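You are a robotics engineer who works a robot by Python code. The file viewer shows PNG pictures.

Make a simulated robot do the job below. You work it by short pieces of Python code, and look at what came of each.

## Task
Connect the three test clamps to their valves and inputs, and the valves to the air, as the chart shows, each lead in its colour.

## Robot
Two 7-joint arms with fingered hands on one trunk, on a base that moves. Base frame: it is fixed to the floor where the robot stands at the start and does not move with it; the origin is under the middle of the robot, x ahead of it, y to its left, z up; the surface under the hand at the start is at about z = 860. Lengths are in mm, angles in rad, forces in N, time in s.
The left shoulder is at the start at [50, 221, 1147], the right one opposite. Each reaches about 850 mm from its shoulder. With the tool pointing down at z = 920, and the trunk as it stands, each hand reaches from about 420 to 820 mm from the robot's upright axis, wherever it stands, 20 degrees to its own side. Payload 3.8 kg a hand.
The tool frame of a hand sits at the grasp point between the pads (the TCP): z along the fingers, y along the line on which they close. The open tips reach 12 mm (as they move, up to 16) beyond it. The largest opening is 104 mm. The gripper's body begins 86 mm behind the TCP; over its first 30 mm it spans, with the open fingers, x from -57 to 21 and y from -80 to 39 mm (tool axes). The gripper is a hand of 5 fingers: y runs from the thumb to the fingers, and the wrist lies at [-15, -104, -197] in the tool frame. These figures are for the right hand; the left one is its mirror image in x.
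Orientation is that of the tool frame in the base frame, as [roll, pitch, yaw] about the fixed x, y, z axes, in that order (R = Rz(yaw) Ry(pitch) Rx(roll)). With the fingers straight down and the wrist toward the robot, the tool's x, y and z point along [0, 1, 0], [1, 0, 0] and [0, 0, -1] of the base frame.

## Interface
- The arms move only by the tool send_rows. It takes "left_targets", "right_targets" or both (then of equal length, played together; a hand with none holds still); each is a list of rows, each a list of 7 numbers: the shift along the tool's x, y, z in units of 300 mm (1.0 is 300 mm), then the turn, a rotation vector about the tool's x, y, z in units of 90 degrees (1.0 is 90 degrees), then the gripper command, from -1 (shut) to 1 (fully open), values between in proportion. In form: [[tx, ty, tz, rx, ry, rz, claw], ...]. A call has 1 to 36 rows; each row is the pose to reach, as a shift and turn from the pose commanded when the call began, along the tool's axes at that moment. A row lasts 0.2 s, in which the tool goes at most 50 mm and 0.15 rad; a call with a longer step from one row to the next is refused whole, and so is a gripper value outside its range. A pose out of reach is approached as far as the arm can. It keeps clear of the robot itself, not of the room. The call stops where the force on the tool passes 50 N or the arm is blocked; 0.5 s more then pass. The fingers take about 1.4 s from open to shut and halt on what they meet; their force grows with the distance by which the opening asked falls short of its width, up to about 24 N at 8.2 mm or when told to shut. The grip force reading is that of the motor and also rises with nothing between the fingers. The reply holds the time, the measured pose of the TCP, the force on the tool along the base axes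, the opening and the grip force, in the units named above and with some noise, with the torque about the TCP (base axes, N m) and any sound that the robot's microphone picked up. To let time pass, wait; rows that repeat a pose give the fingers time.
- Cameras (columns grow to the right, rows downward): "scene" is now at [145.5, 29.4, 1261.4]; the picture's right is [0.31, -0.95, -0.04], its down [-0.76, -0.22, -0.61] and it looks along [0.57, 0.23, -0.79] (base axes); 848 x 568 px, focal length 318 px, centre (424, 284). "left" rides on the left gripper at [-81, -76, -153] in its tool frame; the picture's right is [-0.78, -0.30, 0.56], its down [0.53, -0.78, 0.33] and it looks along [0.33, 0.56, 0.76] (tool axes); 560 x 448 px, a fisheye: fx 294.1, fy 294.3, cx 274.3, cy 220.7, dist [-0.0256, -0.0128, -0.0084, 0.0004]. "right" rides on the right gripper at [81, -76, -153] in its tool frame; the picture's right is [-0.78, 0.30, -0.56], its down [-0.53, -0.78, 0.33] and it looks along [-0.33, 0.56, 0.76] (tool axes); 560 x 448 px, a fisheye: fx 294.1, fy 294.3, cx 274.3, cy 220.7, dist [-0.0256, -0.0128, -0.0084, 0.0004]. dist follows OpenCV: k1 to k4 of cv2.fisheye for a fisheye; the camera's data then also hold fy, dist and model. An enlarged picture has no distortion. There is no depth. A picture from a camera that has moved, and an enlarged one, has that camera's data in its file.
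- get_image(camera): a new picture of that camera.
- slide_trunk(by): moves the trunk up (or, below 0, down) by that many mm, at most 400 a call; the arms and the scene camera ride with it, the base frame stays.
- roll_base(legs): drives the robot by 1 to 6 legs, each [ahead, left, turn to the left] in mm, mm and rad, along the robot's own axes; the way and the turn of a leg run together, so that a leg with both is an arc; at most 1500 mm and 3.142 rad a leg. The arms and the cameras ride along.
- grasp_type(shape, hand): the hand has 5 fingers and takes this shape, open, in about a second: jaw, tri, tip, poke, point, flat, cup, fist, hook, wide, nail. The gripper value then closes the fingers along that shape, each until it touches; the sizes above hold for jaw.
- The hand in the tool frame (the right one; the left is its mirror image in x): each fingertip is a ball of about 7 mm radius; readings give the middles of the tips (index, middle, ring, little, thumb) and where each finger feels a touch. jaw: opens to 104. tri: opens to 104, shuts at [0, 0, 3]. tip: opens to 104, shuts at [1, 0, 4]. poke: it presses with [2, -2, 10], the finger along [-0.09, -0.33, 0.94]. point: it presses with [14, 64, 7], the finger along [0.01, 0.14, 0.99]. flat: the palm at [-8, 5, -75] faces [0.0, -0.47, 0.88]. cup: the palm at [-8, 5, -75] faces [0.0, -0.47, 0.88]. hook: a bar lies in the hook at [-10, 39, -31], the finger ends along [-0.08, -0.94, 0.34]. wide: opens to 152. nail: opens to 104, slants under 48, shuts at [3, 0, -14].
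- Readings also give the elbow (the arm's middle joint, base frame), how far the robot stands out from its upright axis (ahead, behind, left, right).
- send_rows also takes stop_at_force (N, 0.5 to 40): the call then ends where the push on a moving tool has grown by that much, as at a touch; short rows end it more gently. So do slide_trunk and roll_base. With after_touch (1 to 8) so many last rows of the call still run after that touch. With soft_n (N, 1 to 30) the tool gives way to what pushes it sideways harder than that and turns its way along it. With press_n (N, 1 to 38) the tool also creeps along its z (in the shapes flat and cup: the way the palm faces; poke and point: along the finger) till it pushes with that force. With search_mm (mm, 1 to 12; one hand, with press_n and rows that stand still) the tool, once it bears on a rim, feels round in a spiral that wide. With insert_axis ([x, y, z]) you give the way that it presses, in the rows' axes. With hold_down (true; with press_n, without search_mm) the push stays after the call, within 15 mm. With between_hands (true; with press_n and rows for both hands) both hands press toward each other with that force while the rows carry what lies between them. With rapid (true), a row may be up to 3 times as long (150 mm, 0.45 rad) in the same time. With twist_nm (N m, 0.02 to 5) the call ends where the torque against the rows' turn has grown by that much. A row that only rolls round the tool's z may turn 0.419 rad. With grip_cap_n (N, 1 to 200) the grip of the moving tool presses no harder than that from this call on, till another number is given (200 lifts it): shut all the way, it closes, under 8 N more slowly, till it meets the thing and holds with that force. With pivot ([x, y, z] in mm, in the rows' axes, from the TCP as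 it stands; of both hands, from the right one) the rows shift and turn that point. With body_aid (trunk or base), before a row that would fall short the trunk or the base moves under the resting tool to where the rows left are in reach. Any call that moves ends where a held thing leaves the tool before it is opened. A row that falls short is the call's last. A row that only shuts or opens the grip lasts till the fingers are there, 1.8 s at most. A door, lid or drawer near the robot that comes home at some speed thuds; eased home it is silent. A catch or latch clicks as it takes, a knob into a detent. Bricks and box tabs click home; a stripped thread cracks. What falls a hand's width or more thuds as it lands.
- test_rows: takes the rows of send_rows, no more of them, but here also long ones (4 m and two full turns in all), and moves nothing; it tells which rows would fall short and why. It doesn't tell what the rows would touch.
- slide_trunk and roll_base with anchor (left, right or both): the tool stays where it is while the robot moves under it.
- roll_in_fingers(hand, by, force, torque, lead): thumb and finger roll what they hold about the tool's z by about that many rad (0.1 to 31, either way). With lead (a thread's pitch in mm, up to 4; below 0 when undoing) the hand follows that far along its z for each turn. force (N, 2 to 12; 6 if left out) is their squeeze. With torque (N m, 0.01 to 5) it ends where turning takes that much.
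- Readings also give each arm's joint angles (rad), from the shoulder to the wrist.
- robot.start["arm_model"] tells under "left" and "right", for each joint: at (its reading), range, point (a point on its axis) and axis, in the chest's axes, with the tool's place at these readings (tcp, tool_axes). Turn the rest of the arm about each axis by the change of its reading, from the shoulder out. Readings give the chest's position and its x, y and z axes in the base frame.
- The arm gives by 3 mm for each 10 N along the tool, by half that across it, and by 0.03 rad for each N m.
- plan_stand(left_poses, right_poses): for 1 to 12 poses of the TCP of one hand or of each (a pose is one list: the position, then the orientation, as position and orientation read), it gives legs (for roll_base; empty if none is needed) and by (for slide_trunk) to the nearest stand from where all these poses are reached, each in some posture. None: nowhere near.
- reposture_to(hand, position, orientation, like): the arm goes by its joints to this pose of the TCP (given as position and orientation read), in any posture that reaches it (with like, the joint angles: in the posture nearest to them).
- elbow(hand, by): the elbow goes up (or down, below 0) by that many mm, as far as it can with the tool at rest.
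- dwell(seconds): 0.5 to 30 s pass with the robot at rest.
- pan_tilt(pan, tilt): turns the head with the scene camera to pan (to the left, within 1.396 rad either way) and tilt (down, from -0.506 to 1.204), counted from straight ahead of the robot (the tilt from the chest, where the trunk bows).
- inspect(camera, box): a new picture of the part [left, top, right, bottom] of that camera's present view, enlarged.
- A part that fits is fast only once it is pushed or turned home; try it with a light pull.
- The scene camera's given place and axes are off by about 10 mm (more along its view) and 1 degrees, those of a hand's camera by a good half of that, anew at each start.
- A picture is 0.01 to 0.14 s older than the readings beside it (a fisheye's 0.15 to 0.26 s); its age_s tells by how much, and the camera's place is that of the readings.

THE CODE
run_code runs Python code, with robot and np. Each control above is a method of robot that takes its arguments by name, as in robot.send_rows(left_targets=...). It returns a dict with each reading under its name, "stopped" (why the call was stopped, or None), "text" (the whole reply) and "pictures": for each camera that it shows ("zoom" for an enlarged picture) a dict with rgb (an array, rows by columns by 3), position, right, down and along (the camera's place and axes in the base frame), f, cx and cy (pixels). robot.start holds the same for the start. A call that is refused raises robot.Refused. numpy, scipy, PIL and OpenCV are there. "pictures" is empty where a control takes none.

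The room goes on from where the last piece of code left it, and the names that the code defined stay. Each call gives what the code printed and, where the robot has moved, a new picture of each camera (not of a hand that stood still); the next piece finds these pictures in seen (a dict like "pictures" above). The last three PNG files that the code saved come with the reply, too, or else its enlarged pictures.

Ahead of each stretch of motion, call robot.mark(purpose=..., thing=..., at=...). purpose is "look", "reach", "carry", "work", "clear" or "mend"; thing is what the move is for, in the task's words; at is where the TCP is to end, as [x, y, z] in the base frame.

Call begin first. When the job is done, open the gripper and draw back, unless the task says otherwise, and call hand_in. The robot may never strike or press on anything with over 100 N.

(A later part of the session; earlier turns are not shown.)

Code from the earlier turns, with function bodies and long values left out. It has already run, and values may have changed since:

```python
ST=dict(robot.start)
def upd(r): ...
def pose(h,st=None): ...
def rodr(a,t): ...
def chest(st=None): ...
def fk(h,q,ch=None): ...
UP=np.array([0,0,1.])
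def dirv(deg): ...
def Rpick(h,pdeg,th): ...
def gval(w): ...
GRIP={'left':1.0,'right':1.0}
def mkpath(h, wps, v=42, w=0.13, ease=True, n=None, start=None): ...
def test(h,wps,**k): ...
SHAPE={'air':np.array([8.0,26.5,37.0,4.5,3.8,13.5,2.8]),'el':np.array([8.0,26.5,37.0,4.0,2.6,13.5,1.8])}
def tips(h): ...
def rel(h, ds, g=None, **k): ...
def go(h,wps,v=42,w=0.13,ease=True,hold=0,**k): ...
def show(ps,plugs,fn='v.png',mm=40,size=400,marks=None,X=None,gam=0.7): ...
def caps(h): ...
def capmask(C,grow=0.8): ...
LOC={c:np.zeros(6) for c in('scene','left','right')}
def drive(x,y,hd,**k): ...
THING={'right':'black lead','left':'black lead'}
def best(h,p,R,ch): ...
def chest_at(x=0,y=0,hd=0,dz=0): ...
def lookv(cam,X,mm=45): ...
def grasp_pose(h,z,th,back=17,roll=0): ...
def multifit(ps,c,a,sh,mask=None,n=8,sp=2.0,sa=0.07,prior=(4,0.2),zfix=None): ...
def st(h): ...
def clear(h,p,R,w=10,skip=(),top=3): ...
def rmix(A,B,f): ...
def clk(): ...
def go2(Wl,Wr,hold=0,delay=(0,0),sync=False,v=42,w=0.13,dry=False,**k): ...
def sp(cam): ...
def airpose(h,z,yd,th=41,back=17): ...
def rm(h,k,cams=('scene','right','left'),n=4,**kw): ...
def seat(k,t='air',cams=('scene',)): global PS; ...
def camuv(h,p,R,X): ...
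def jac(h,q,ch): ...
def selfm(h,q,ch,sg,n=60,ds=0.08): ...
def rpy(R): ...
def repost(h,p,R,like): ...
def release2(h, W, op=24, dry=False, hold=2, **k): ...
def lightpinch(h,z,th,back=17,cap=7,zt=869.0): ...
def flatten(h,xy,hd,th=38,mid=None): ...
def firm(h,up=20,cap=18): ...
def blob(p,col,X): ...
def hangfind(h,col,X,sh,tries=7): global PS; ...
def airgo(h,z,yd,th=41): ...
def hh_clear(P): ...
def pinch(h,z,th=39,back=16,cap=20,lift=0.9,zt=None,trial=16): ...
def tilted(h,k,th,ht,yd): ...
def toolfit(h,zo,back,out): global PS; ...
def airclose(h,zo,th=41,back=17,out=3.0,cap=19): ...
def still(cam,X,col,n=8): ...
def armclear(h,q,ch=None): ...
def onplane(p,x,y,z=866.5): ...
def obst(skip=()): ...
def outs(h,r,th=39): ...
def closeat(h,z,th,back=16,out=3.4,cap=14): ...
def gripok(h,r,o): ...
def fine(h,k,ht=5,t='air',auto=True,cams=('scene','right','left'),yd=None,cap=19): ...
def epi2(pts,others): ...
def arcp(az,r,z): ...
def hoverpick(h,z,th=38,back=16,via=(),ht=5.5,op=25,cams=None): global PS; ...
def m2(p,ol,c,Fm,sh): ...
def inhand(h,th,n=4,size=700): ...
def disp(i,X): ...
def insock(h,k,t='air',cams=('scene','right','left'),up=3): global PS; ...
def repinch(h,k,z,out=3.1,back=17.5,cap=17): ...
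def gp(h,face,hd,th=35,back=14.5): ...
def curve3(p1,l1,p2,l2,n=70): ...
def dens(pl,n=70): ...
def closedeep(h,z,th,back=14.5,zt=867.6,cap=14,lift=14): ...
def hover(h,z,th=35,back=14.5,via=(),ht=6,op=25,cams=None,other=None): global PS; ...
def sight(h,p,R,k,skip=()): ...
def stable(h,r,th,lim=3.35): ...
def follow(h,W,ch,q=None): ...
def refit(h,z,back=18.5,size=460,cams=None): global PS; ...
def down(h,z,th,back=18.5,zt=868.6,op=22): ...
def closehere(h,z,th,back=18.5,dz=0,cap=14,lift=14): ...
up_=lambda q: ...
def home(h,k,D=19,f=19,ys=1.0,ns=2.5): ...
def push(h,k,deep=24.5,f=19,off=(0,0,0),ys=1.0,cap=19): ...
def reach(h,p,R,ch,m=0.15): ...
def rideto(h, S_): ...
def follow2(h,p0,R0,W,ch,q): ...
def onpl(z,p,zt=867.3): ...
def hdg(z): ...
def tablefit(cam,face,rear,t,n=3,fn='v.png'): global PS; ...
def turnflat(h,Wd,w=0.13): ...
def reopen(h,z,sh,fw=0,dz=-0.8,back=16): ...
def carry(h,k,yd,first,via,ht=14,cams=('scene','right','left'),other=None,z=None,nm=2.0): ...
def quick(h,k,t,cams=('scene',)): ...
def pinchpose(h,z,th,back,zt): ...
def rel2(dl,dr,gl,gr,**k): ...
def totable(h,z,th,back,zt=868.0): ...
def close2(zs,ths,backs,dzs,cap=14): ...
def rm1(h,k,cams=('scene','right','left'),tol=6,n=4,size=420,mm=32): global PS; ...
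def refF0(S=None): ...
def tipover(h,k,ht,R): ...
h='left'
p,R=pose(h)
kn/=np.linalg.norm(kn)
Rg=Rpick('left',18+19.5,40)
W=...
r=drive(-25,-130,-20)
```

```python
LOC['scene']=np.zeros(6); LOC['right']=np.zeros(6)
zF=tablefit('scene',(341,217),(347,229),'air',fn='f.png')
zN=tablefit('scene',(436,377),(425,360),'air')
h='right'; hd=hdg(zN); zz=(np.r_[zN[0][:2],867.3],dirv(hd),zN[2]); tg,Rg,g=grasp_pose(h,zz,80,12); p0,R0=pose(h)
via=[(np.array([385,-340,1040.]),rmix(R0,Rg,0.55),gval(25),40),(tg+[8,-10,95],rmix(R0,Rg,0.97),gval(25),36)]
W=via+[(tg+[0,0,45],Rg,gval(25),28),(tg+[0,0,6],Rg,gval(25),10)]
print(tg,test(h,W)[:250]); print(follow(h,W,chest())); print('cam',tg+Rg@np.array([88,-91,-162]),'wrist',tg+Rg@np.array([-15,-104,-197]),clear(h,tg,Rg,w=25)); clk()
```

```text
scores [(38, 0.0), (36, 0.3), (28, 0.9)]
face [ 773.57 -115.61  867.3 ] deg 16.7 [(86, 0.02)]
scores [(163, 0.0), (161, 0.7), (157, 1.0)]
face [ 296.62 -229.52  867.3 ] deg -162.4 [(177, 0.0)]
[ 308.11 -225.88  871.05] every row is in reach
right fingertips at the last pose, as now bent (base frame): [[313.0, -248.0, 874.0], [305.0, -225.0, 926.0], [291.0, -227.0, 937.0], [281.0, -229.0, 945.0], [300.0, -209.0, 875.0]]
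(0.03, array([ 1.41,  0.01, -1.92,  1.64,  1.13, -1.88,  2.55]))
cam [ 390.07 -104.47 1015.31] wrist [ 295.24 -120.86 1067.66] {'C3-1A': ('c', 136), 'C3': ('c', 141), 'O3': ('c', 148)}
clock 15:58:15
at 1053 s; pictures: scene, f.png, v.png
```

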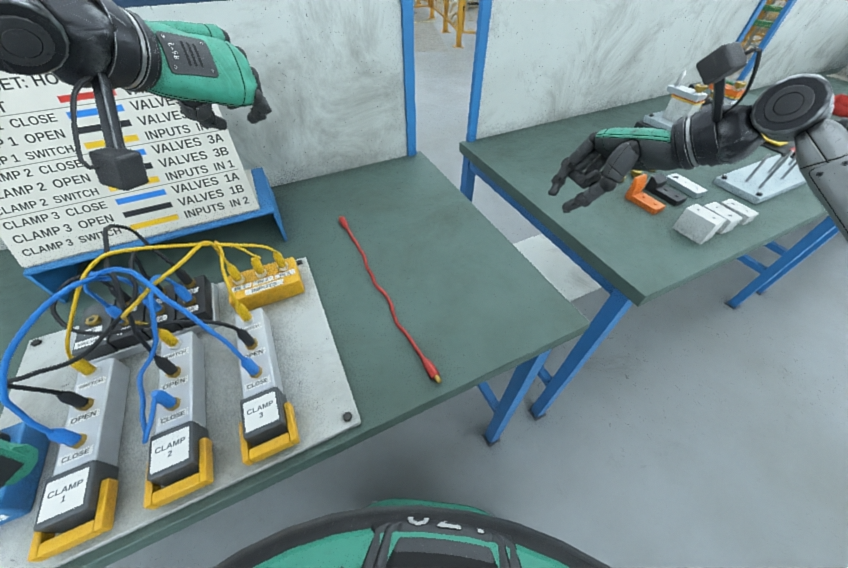

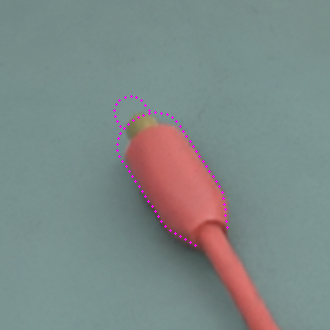

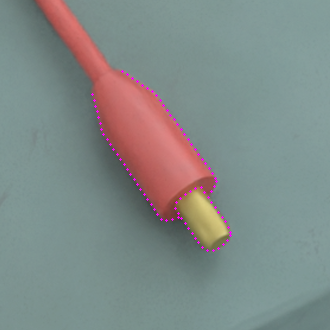

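```python
z=hover('right',zN,th=80,back=12,via=via,ht=7,op=23); st('right'); print(ST['right_elbow']); clk()
```

```text
cam [ 390. -104. 1015.]
right t 1057.0 p [308.9, -228.3, 879.8] F [-0.5, 0.7, 0.0] w 23.3 g 0.1 q [1.45, -0.0, -1.95, 1.64, 1.18, -1.84, 2.57]
    {'stops so far': 1}
  err [ 0.79 -2.42  1.75] [ 0.16 -0.22  0.35]
scores [(101, 0.0), (101, 0.1), (100, 0.1), (100, 0.1), (99, 0.1)]
face [ 296.91 -230.68  865.83] deg -162.8 [(133, 0.04)] tips [ 307.92 -227.08  875.69] pinch [ 308.37 -227.13  865.79]
  tips [0.5, 17.6, 4.9] [-0.2, -20.5, 3.4]
[199.4, -413.9, 1198.5]
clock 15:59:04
at 1057 s; pictures: scene, right, left, v.png
```

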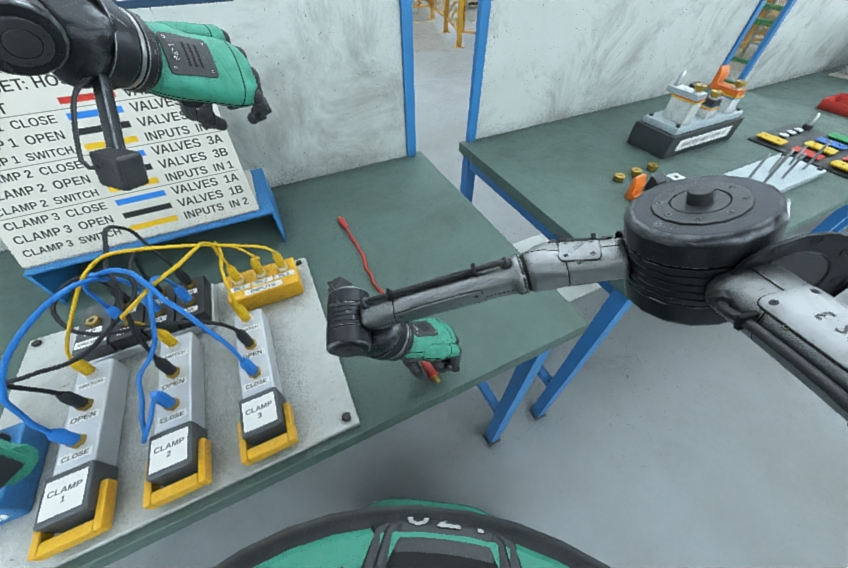

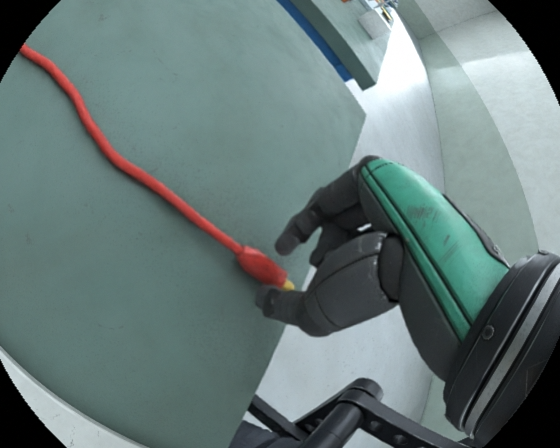

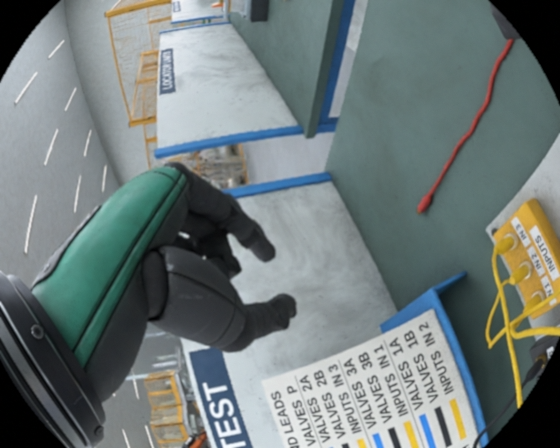

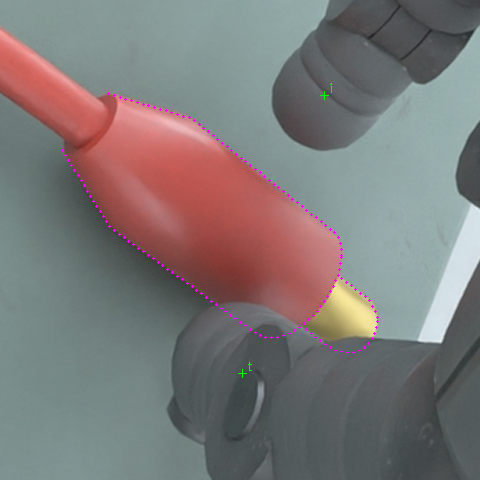

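```python
h='right'; r=lightpinch(h,z,80,back=12,cap=5,zt=869.2); o=outs(h,r,80); print(tips(h))
if o and r[h+'_opening']>8 if (h+'_opening') in r else o:
    r=turnflat(h,[(314,-238,4,-158,78,6),(338,-300,5,-142,72,22),(385,-372,5,-122,62,26),(452,-428,4,-100,47,24),(500,-452,0.5,-86,37.5,12)])
clk()
```

```text
right t 1058.6 p [309.3, -228.9, 873.0] F [-0.3, 0.3, 0.4] w 23.3 g 0.1 q [1.44, -0.01, -1.96, 1.62, 1.18, -1.84, 2.56]
   STOPPED: stopped in row 6 (right hand): the force on the tool changed by as much as was asked; the commanded pose now lies on the row's line, as far along as the tool got {'right_touch': [[2.9, 20.0, 11.7], None, None, None, None], 'stops so far': 1}
  tips [ 308.28 -228.35  869.65] aim [ 308.37 -227.13  865.79]
right t 1059.8 p [309.1, -229.1, 873.1] F [-0.7, 0.7, 1.3] w 12.8 g 4.7 q [1.44, -0.01, -1.96, 1.62, 1.18, -1.84, 2.56]
    {'right_touch': [[1.8, 9.1, 6.4], None, None, None, [-0.4, -7.3, 3.7]], 'stops so far': 1}
  tips [0.8, 13.0, 4.3] [1.1, -12.7, 3.0]
  touch out [6.6, 3.6] g 4.7
[[ 312.94 -241.48  868.62]
 [ 305.88 -216.77  870.06]]
right t 1064.1 p [499.7, -447.6, 878.1] F [-3.1, 1.8, 8.1] w 7.4 g 5.7 q [1.46, 0.22, -2.14, 1.32, 0.39, -1.27, 0.97]
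    {'right_touch': [[2.7, 4.0, 4.7], None, None, None, [1.0, -8.1, 5.4]], 'stops so far': 1}
  err [0.01 2.1  5.29] [-0.82 -0.38 -0.23]
  tips [1.2, 9.5, 4.0] [-3.3, -11.5, 3.2]
  touch out [5.0, 4.1] g 5.7
  tips [ 498.94 -451.17  876.79]
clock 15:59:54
at 1064 s; pictures: scene, right
```

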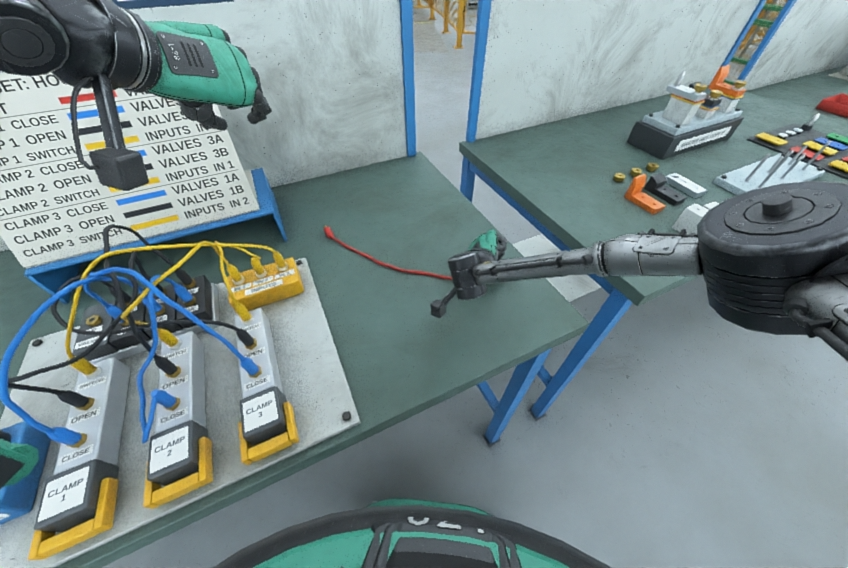

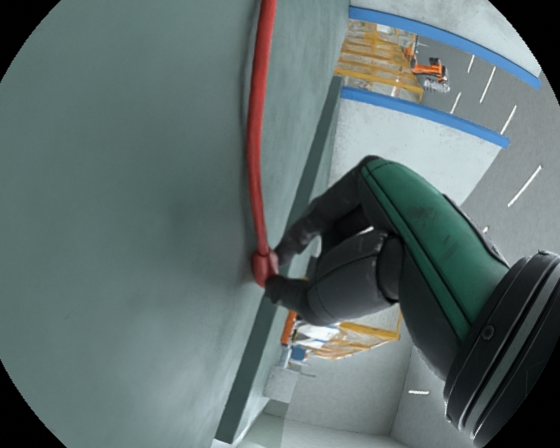

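```python
h='right'; robot.mark(purpose='reach',thing='red lead',at=[500,-450,871])
a=pose(h)[1][:,2]*[1,1,0]; a/=np.linalg.norm(a); c=np.r_[tips(h).mean(0)[:2],867.3]+12*a
r=rel(h,[[0,0,2.5],[0,0,4.5],[0,0,4.5],[0,0,3.5],[0,0,2.5],[0,0,2.5]],g=[GRIP[h],GRIP[h],gval(23),gval(23),gval(23),gval(23)],grip_cap_n=200); st(h)
zR=refit(h,(c,a,SHAPE['air']))
zF=tablefit('scene',(326,228),(334,238),'air',fn='f.png'); clk()
```

```text
right t 1066.4 p [498.0, -450.0, 876.2] F [-0.1, -1.0, -0.7] w 19.4 g 0.0 q [1.46, 0.23, -2.13, 1.33, 0.39, -1.27, 0.98]
    {'stops so far': 1}
  tips [0.1, 17.6, 3.8] [-0.2, -18.5, 2.7]
scores [(65, 0.0), (65, 0.3), (64, 0.7), (62, 1.1), (52, 3.9)]
face [ 493.14 -466.66  866.53] deg -100.2 [(89, 0.04)] tips [ 497.73 -452.65  874.28] back 14.6 left -2.0
scores [(-7, 0.0), (-7, 0.6), (-19, 8.8)]
face [747.25 -80.51 867.3 ] deg 15.4 [(30, 0.03)]
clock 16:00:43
at 1067 s; pictures: scene, right, v.png, f.png
```

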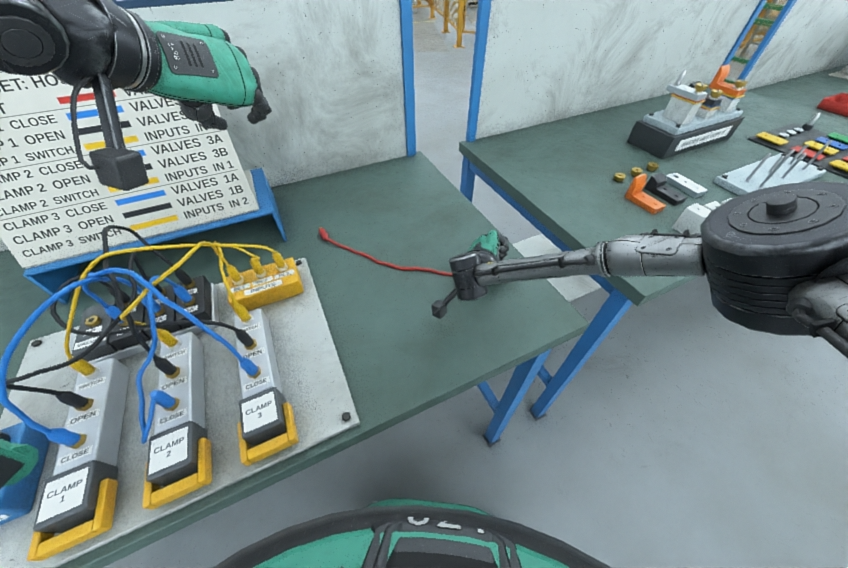

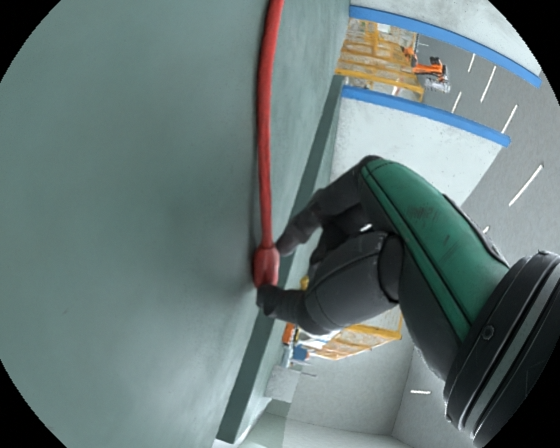

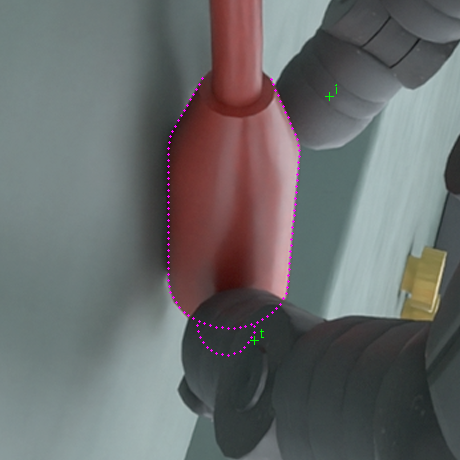

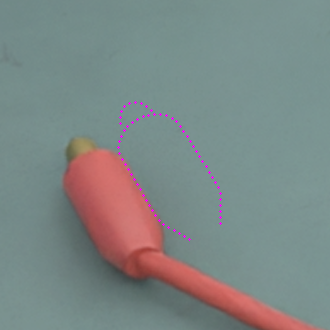

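```python
h='right'; R1=Rpick(h,hdg(zR),37.5); p,R=pose(h)
print(test(h,[(p+[0,4,-5],R1,gval(23),5),(p+[-40,-75,10],Rpick(h,-100,37.5),gval(23),20)])[:100],follow(h,[(p+[0,4,-5],R1,gval(23),5),(p+[-40,-75,10],Rpick(h,-100,37.5),gval(23),20)],chest()))
zR=down(h,zR,37.5,back=17.5,zt=868.3,op=23); clk()
```

```text
every row is in reach
right fingertips at the last pose, as now bent (base frame): [[475.0, -531.0,  (0.45, array([ 1.48,  0.36, -2.11,  1.38,  0.47, -1.38,  1.02]))
right t 1068.4 p [494.9, -445.9, 869.2] F [0.2, -0.1, 0.5] w 19.4 g 0.1 q [1.35, 0.11, -1.99, 1.09, 0.45, -1.42, 0.94]
    {'right_touch': [[3.3, 19.2, 12.7], None, None, None, None], 'stops so far': 1}
scores [(57, 0.0), (56, 0.1), (56, 0.0), (56, 0.0), (56, 0.2)]
face [ 490.36 -465.96  865.87] deg -100.8 [(76, 0.03)] tips [ 493.99 -448.4   867.27] back 17.9 left -0.3
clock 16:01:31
at 1068 s; pictures: scene, right, v.png
```

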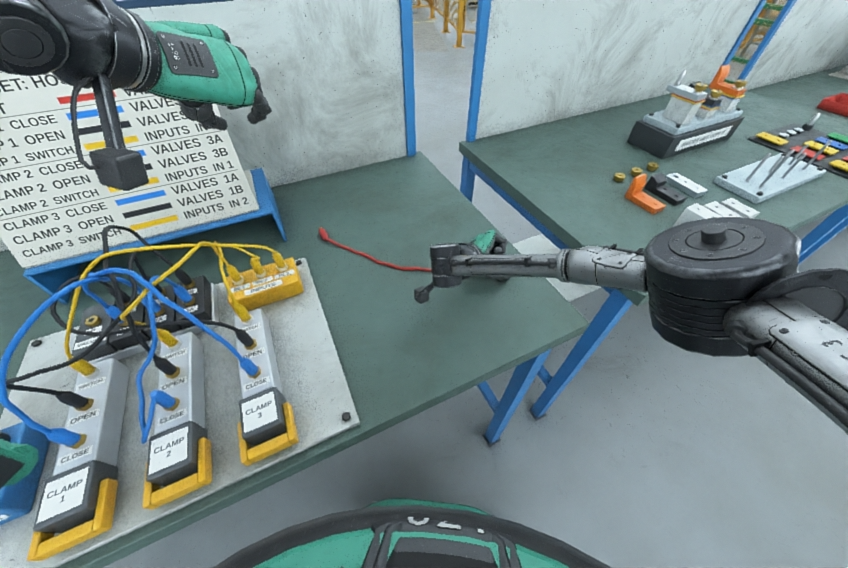

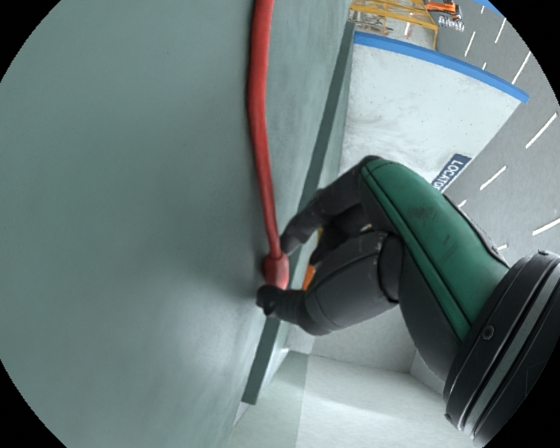

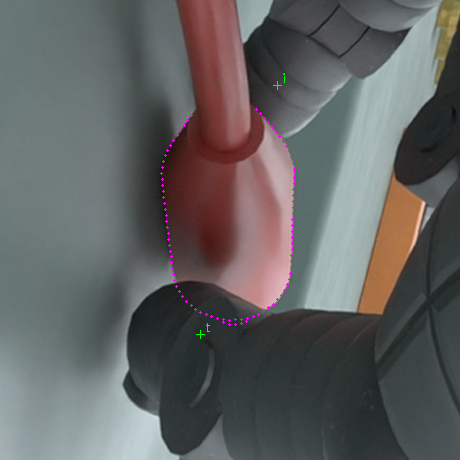

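```python
r,o=closehere(h,zR,37.5,back=17.5,dz=0.2,lift=12)
if o: zr=inhand(h,37.5,size=520)
p,R=pose(h); W=[(np.array([455,-478,p[2]]),Rpick(h,-104,37.5),-1,14),(np.array([418,-500,p[2]]),Rpick(h,-106,37.5),-1,12)]
print(test(h,W)[:60],follow(h,W,chest())); clk()
```

```text
right t 1070.1 p [496.7, -446.8, 870.4] F [0.4, -1.7, 2.0] w 8.2 g 13.7 q [1.35, 0.11, -1.99, 1.1, 0.45, -1.42, 0.94]
    {'right_touch': [[2.3, 7.8, 6.0], None, None, None, [0.0, -7.6, 2.8]], 'stops so far': 1}
  tips [1.9, 12.6, 3.9] [-0.1, -12.7, 2.2]
  touch out [5.5, 1.7] g 13.7
  tips [ 496.31 -448.64  867.84]
right t 1071.1 p [496.8, -447.3, 881.5] F [0.5, 0.0, 0.4] w 8.4 g 13.5 q [1.37, 0.13, -1.98, 1.13, 0.46, -1.44, 0.92]
    {'right_touch': [[1.9, 7.4, 4.3], None, None, None, [0.1, -8.4, 3.1]], 'stops so far': 1}
  tips [1.9, 12.6, 3.9] [-0.1, -12.7, 2.2]
  touch out [4.1, 2.0] g 13.5
scores [(48, 0.0), (48, 0.0), (47, 0.1), (46, 0.3)]
face [-8.85  1.48 19.84] axis [-0.6  0.   0.8] theta 37.2 back [19.1 19.4] plug out 4.96 tips out [3.87 1.25] [(67, 0.03)]
every row is in reach
right fingertips at the last pose, as  (0.42, array([ 1.4 ,  0.39, -2.01,  1.48,  0.43, -1.58,  1.06]))
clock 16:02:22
at 1071 s; pictures: scene, right, v.png
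```

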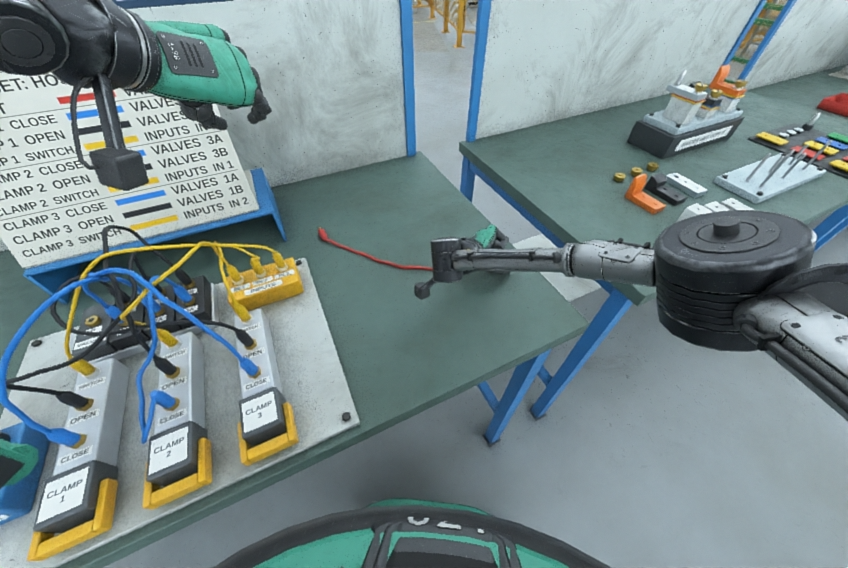

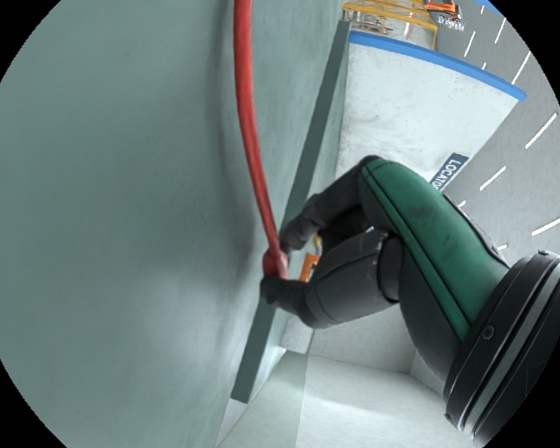

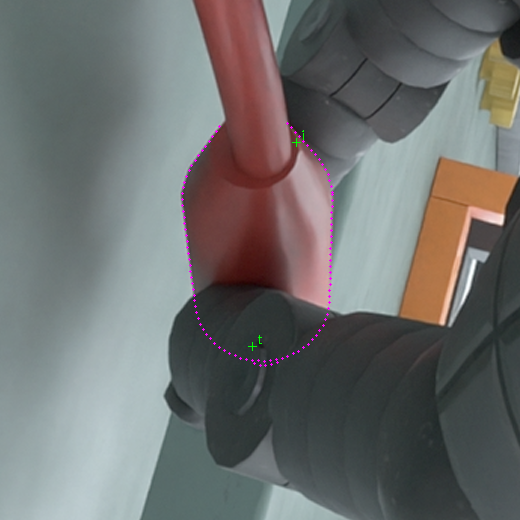

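```python
robot.mark(purpose='carry',thing='red lead',at=W[-1][0].tolist())
r=go(h,W,hold=1); st(h); outs(h,r,37.5); clk()
```

```text
right t 1073.3 p [417.8, -500.5, 881.6] F [0.1, -0.3, 0.9] w 8.5 g 14.0 q [1.41, 0.39, -2.01, 1.48, 0.44, -1.58, 1.06]
    {'right_touch': [[3.2, 7.7, 4.0], None, None, None, [2.1, -8.2, 3.2]], 'stops so far': 1}
  err [-0.2 -0.5  0.1] [0.41 0.12 0.13]
  tips [1.9, 12.6, 3.9] [1.8, -13.2, 2.2]
  touch out [5.0, 3.6] g 14.0
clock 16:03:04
at 1073 s; pictures: scene, right
```

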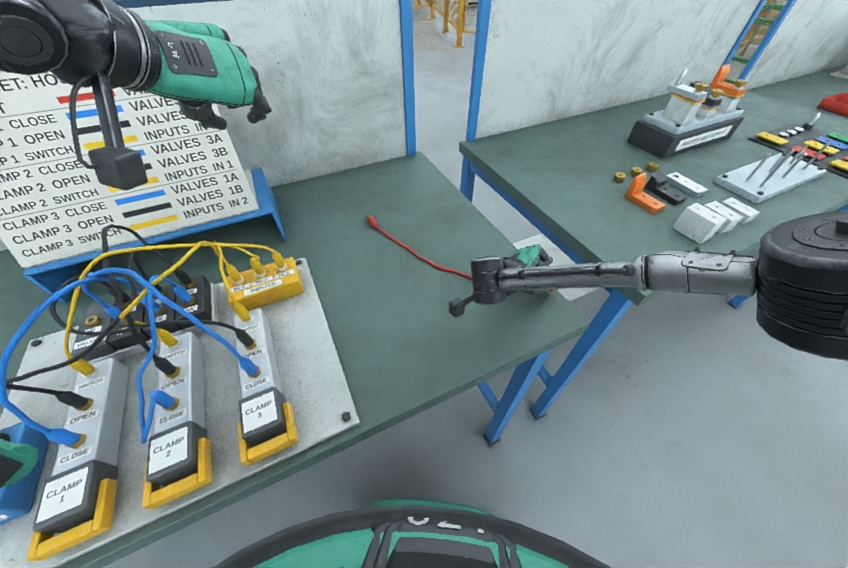

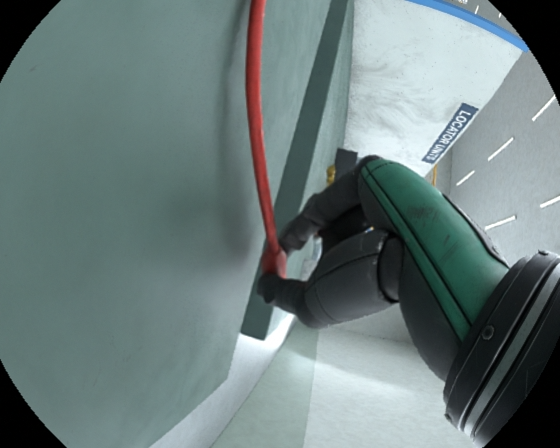

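```python
h='right'; p,R=pose(h); a=R[:,2]*[1,1,0]; a/=np.linalg.norm(a); c=np.r_[tips(h).mean(0)[:2],867.3]+18*a
robot.mark(purpose='mend',thing='red lead',at=[418,-500,871])
r=rel(h,[[0,0,-4],[0,0,-7.5],[0,0,-8.5],[0,0,-8.5],[0,0,-8.5],[0,0,-8.5]],g=[-1,-1,-1,gval(24),gval(24),gval(24)],grip_cap_n=200); st(h)
zR=refit(h,(c,a,SHAPE['air']))
zF=tablefit('scene',(369,216),(375,226),'air',fn='f.png'); clk()
```

```text
right t 1075.9 p [416.9, -499.4, 875.0] F [0.7, 0.7, 0.5] w 24.5 g 0.0 q [1.39, 0.38, -2.02, 1.47, 0.43, -1.57, 1.06]
    {'stops so far': 1}
  tips [0.7, 18.7, 3.5] [-0.3, -19.8, 2.4]
scores [(65, 0.0), (65, 0.1), (65, 0.2), (64, 0.1), (64, 0.1)]
face [ 408.42 -517.69  867.29] deg -117.9 [(89, 0.01)] tips [ 415.76 -501.37  873.04] back 17.8 left 1.1
scores [(34, 0.0), (31, 0.5), (-8, 4.8)]
face [ 755.5  -185.76  867.3 ] deg 17.1 [(90, 0.08)]
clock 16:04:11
at 1076 s; pictures: scene, right, v.png, f.png
```

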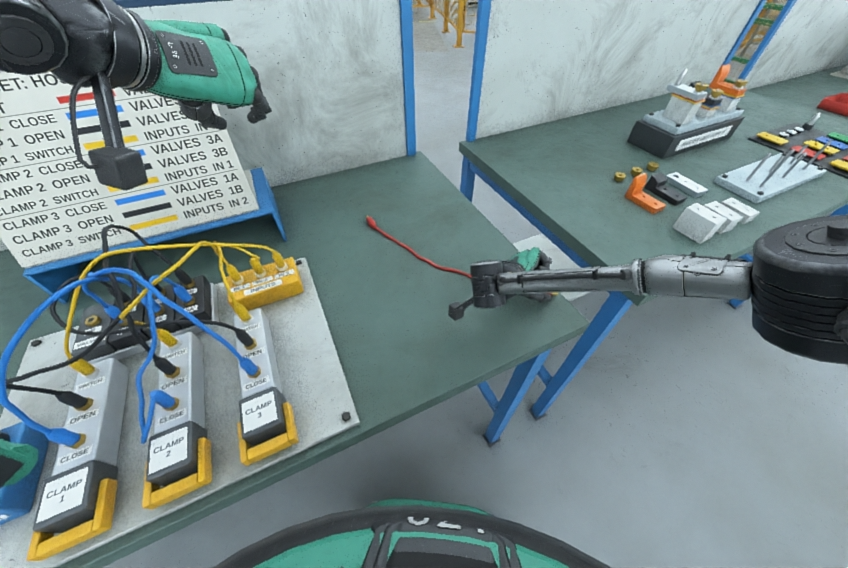

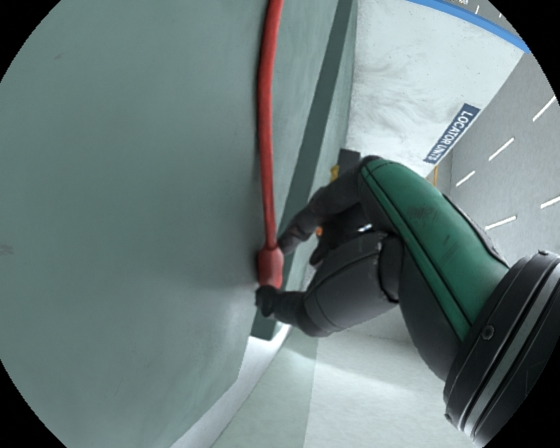

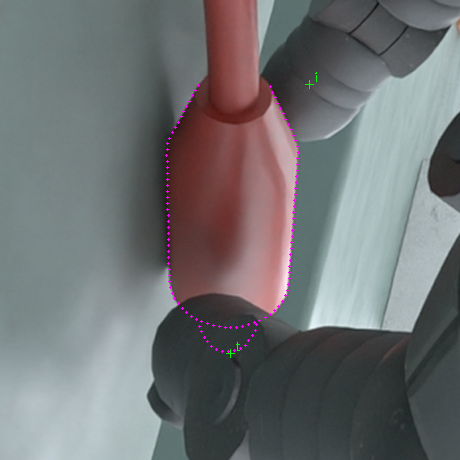

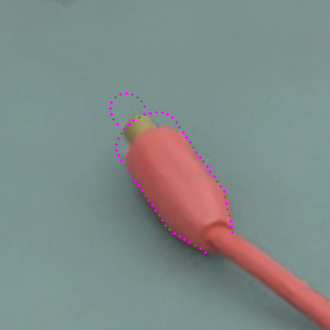

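```python
zF=(zF[0]-7*zF[1],dirv(19),zF[2])
def Rroll(h,hd,th,roll): return rodr(dirv(hd),np.radians(roll))@Rpick(h,hd,th)
for ro in (4,-4):
    R1=Rroll('right',-118,36,ro); print(ro,'index up by',(R1[:,1]*12.6)[2],'cam z',868+(R1@np.array([88,-91,-162]))[2])
p,R=pose('right'); print(follow('right',[(p+[0,0,-5],Rpick('right',-118,36),gval(23),5)],chest()))
tg,Rg,g=grasp_pose('left',zF,36.5,18); print(tg,best('left',tg,Rg,chest()))
p0,R0=pose('left'); W=[(np.array([640,-130,1060.]),rmix(R0,Rg,0.7),gval(24),40),(tg+[0,0,45],Rg,gval(24),28),(tg,Rg,gval(24),10)]
print(test('left',W)[:400]); m,q=follow('left',W,chest()); print(m,q,fk('left',q,chest())[2][3])
```

```text
4 index up by 0.8789315691759788 cam z 885.6213459486661
-4 index up by -0.8789315691759788 cam z 898.3170241700969
(0.33, array([ 1.33,  0.26, -1.96,  1.25,  0.52, -1.68,  1.09]))
[ 729.31 -194.53  869.98] (np.float64(0.8203562610986992), array([ 1.21,  0.42, -1.68,  0.91,  0.1 , -0.43,  0.4 ]), array([ 347.98,   69.11, 1142.44]))
every row is in reach
left fingertips at the last pose, as now bent (base frame): [[739.0, -211.0, 867.0], [698.0, -201.0, 904.0], [700.0, -197.0, 922.0], [700.0, -195.0, 935.0], [726.0, -175.0, 867.0]]
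0.31 [ 0.85  0.32 -0.87  0.91  0.07 -0.46 -0.33] [ 306.04   61.73 1071.8 ]
at 1076 s; pictures: scene
```

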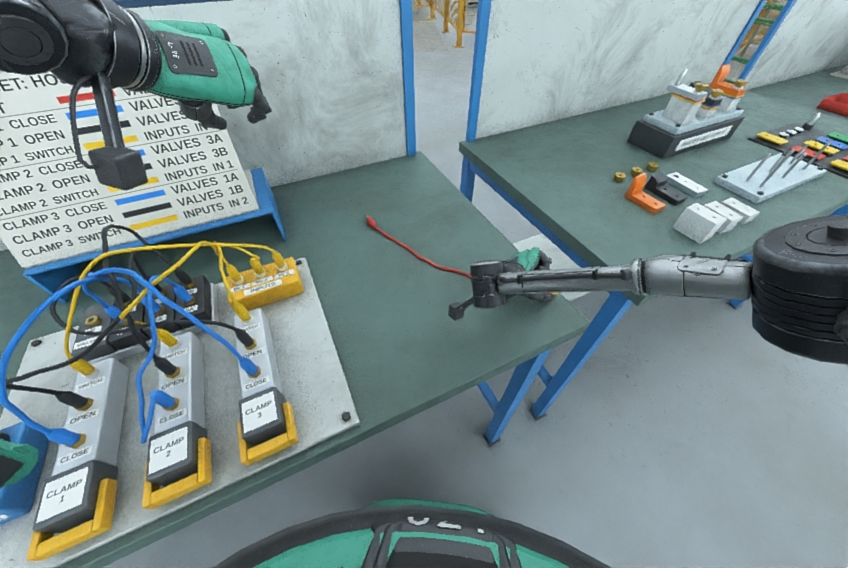

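```python
robot.mark(purpose='reach',thing='red lead',at=tg.tolist())
r=upd(robot.elbow(hand='left',by=90)); print(r['stopped'],ST['left_elbow'])
m,q=follow('left',W,chest()); print(m,q,fk('left',q,chest())[2][3])
p,R=pose('right'); tl=R.T@(tips('right').mean(0)-p); R1=Rroll('right',hdg(zR),37.5,3.5); g1=np.r_[(zR[0]-17.5*zR[1])[:2],868.3]-R1@tl
Wr=[(g1+[0,0,3],R1,gval(23),2),(g1,R1,gval(23),0.8)]
if fk('left',q,chest())[2][3][2]>1105:
    zL=hover('left',zF,th=36.5,back=18,via=W[:1],ht=7,op=25,other=Wr); print(ST['left_elbow'])
    import shutil; shutil.copy('v.png','l.png'); zR=refit('right',zR)
clk()
```

```text
None [231.3, 318.3, 1298.3]
0.31 [ 1.35  0.35 -2.04  0.88  0.09 -0.41  0.74] [ 355.93   50.88 1173.77]
cam [ 527. -168.  896.]
left t 1082.6 p [727.3, -193.9, 874.8] F [0.4, 0.0, 0.2] w 25.4 g 0.0 q [1.33, 0.39, -1.96, 0.91, 0.09, -0.42, 0.66]
right t 1082.6 p [419.1, -500.9, 870.4] F [1.6, -0.8, 5.7] w 24.7 g 0.0 q [1.32, 0.26, -1.97, 1.25, 0.48, -1.67, 1.14]
    {'right_touch': [None, None, None, None, [2.9, -23.1, 11.3]], 'stops so far': 1}
scores [(38, 0.0), (36, 0.4), (36, 0.4), (30, 3.6), (29, 3.8)]
face [ 752.73 -185.94  868.3 ] deg 23.6 [(77, 0.09)] tips [ 729.41 -191.59  872.96] pinch [ 736.32 -193.1   866.52]
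[356.3, 61.1, 1175.7]
scores [(50, 0.0), (49, 0.1), (49, 0.1), (49, 0.2), (49, 0.1)]
face [ 408.67 -518.87  866.36] deg -119.2 [(78, 0.04)] tips [ 417.66 -502.66  868.43] back 18.5 left 0.1
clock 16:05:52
at 1083 s; pictures: scene, right, left, l.png, v.png
```

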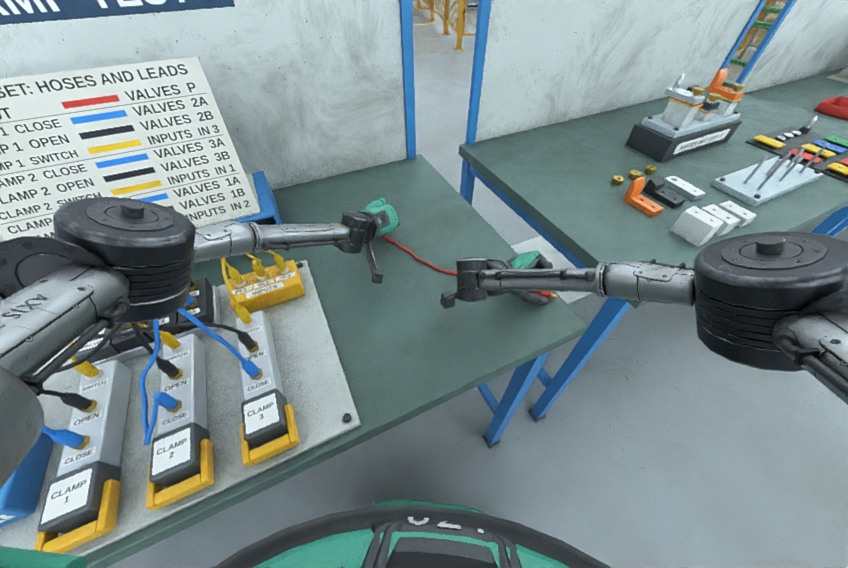

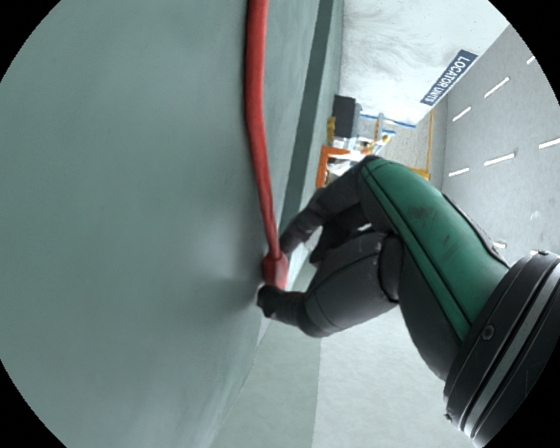

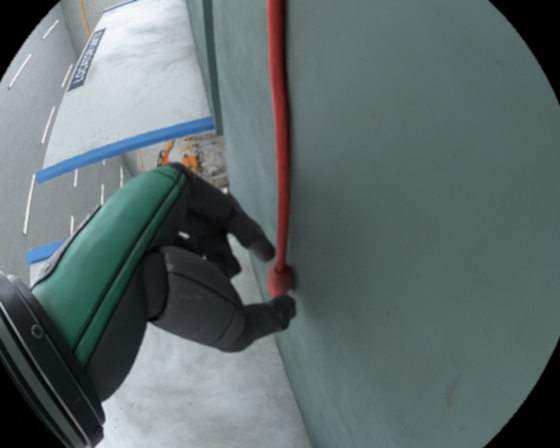

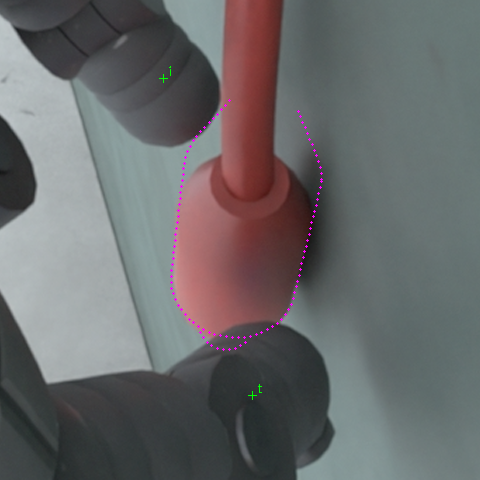

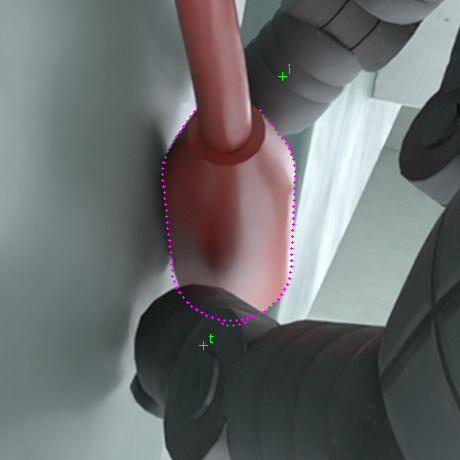

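```python
h='left'; PS=[lookv('left',zL[0]-10*zL[1])]; t=tips(h); res=[]
for dd,hd_ in ((6,24),(10,30),(3,30),(8,36)):
    c0=zL[0]+dd*zL[1]; c0[2]=866.8; z=multifit(PS,c0,dirv(hd_),SHAPE['air'],mask=capmask(caps(h)),n=3,sp=2,zfix=866.8,prior=(6,0.25)); res.append(z); print(z[0],round(hdg(z),1),z[1][2].round(2),z[3])
zL=max(res,key=lambda z:z[3][0][0]-200*(z[3][0][1] or 1)); d=zL[0]-t.mean(0); print('back',d@zL[1],'left',d@np.cross(UP,zL[1]),SHAPE['air']); show(PS,[zL[:3]],size=520,mm=30,marks={'i':t[0],'t':t[1]}); clk()
```

```text
scores [(56, 0.0), (56, 0.1), (55, 0.1)]
[ 760.01 -185.97  867.32] 14.0 0.0 [(79, 0.04)]
scores [(56, 0.0), (55, 0.1), (55, 0.3)]
[ 760.08 -185.98  867.33] 14.0 0.0 [(78, 0.04)]
scores [(27, 0.0), (26, 0.6), (20, 3.2)]
[ 759.61 -185.58  867.42] 24.4 0.06 [(72, 0.06)]
scores [(56, 0.0), (27, 3.3), (23, 6.1)]
[ 760.07 -185.99  867.32] 14.0 0.0 [(79, 0.04)]
back 31.03338399643602 left -1.9668335810775919 [ 8.1  25.7  37.    4.15  4.   13.    3.3 ]
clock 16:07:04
at 1083 s; pictures: v.png
```

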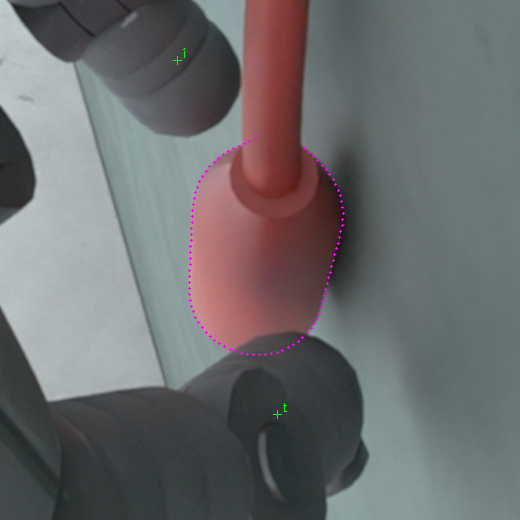

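```python
p,R=pose('left'); W=[(p+[12,0,-5],Rpick('left',14,36.5),gval(24),4)]; tx=test('left',W); print(tx[:200])
if tx.startswith('every'): zL=down('left',zL,36.5,back=20,zt=868.2,op=24); st('left')
clk()
```

```text
every row is in reach
left fingertips at the last pose, as now bent (base frame): [[746.0, -212.0, 867.0], [706.0, -198.0, 904.0], [708.0, -194.0, 922.0], [709.0, -192.0, 935.0], [736.0, -173.0, 867.0
left t 1084.1 p [737.0, -192.2, 869.0] F [0.0, 0.0, 0.3] w 25.2 g 0.0 q [1.31, 0.38, -1.94, 0.83, 0.02, -0.28, 0.67]
    {'right_touch': [None, None, None, None, [3.1, -22.5, 12.2]], 'stops so far': 1}
scores [(57, 0.0), (57, 0.0), (57, 0.1), (57, 0.1), (56, 0.3)]
face [ 758.51 -187.02  866.33] deg 14.2 [(79, 0.04)] tips [ 738.94 -191.34  866.45] back 20.0 left -0.6
  tips [-0.5, 19.0, 4.1] [-1.1, -19.7, 2.3]
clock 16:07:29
at 1084 s; pictures: scene, left, v.png
```

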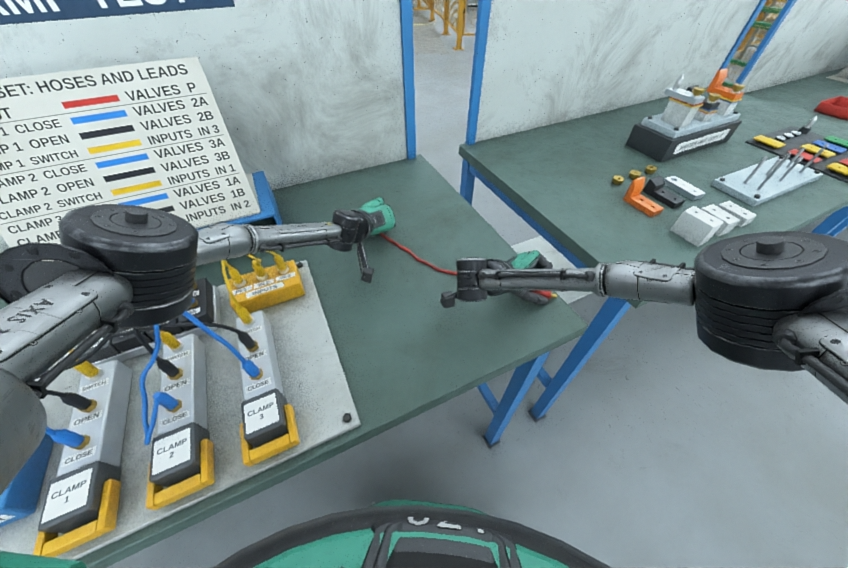

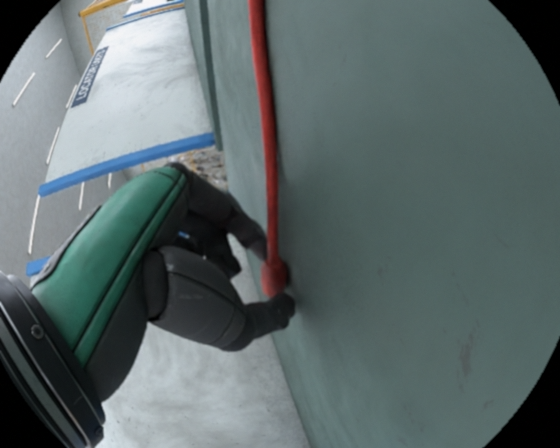

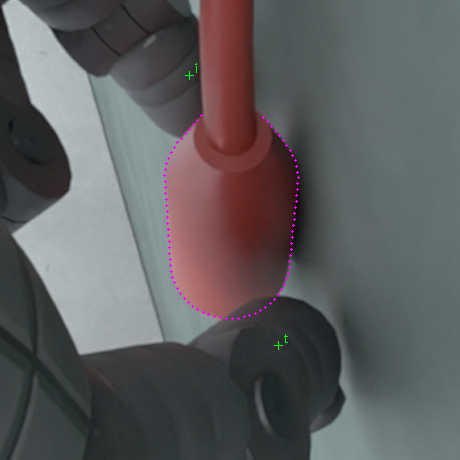

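```python
robot.mark(purpose='reach',thing='red lead',at=pose('left')[0].tolist())
r,o=close2({'left':zL,'right':zR},{'left':36.5,'right':37.5},{'left':19.5,'right':18},{'left':-0.3,'right':0.9},cap=10)
print(o)
if o:
    zl=inhand('left',36.5,size=480); shutil.copy('v.png','l.png'); zr=inhand('right',37.5,size=480)
clk()
```

```text
left t 1086.4 p [738.4, -193.3, 870.5] F [0.7, -1.3, 3.4] w 12.3 g 9.9 q [1.3, 0.38, -1.93, 0.83, 0.02, -0.28, 0.67]
right t 1086.4 p [417.6, -501.6, 869.9] F [0.4, -0.1, 2.3] w 11.4 g 4.5 q [1.32, 0.26, -1.97, 1.25, 0.48, -1.67, 1.15]
    {'left_touch': [[-2.0, 10.4, 5.9], None, None, None, [-0.4, -7.1, 2.6]], 'right_touch': [[0.1, 7.3, 4.9], None, None, None, [-0.2, -12.4, 6.4]], 'stops so far': 1}
  touch out [5.1, 1.9] g 9.9
  touch out [3.1, 3.7] g 4.5
left t 1087.7 p [736.4, -192.1, 883.2] F [0.4, 0.6, -1.1] w 11.1 g 5.2 q [1.35, 0.41, -1.96, 0.89, 0.08, -0.3, 0.64]
right t 1087.7 p [418.0, -500.8, 882.9] F [0.8, -0.1, -1.1] w 12.6 g 4.7 q [1.34, 0.28, -1.96, 1.3, 0.48, -1.69, 1.13]
    {'left_touch': [[-0.2, 7.6, 4.1], None, None, None, [-1.0, -7.2, 3.0]], 'right_touch': [[-0.8, 5.5, 3.0], None, None, None, [0.9, -10.1, 3.4]], 'stops so far': 1}
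  tips [-1.0, 14.2, 3.4] [-0.5, -12.2, 2.7]
  touch out [2.6, 2.6] g 5.2
  tips [1.1, 10.8, 3.9] [-0.4, -15.9, 3.1]
  touch out [1.2, 2.8] g 4.7
{'left': [2.6, 2.6], 'right': [1.2, 2.8]}
scores [(44, 0.0), (44, 0.0), (24, 5.7), (23, 4.3)]
face [11.81  2.2  21.43] axis [0.59 0.04 0.8 ] theta 36.4 back [21.6 22.9] plug out 3.23 tips out [2.82 2.01] [(62, 0.04)]
scores [(50, 0.0), (49, 0.6), (49, 0.6), (49, 0.7)]
face [-11.11   1.09  20.92] axis [-0.64 -0.04  0.77] theta 39.8 back [21.2 19.9] plug out 4.85 tips out [3.34 1.68] [(76, 0.05)]
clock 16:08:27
at 1088 s; pictures: scene, right, left, l.png, v.png
```

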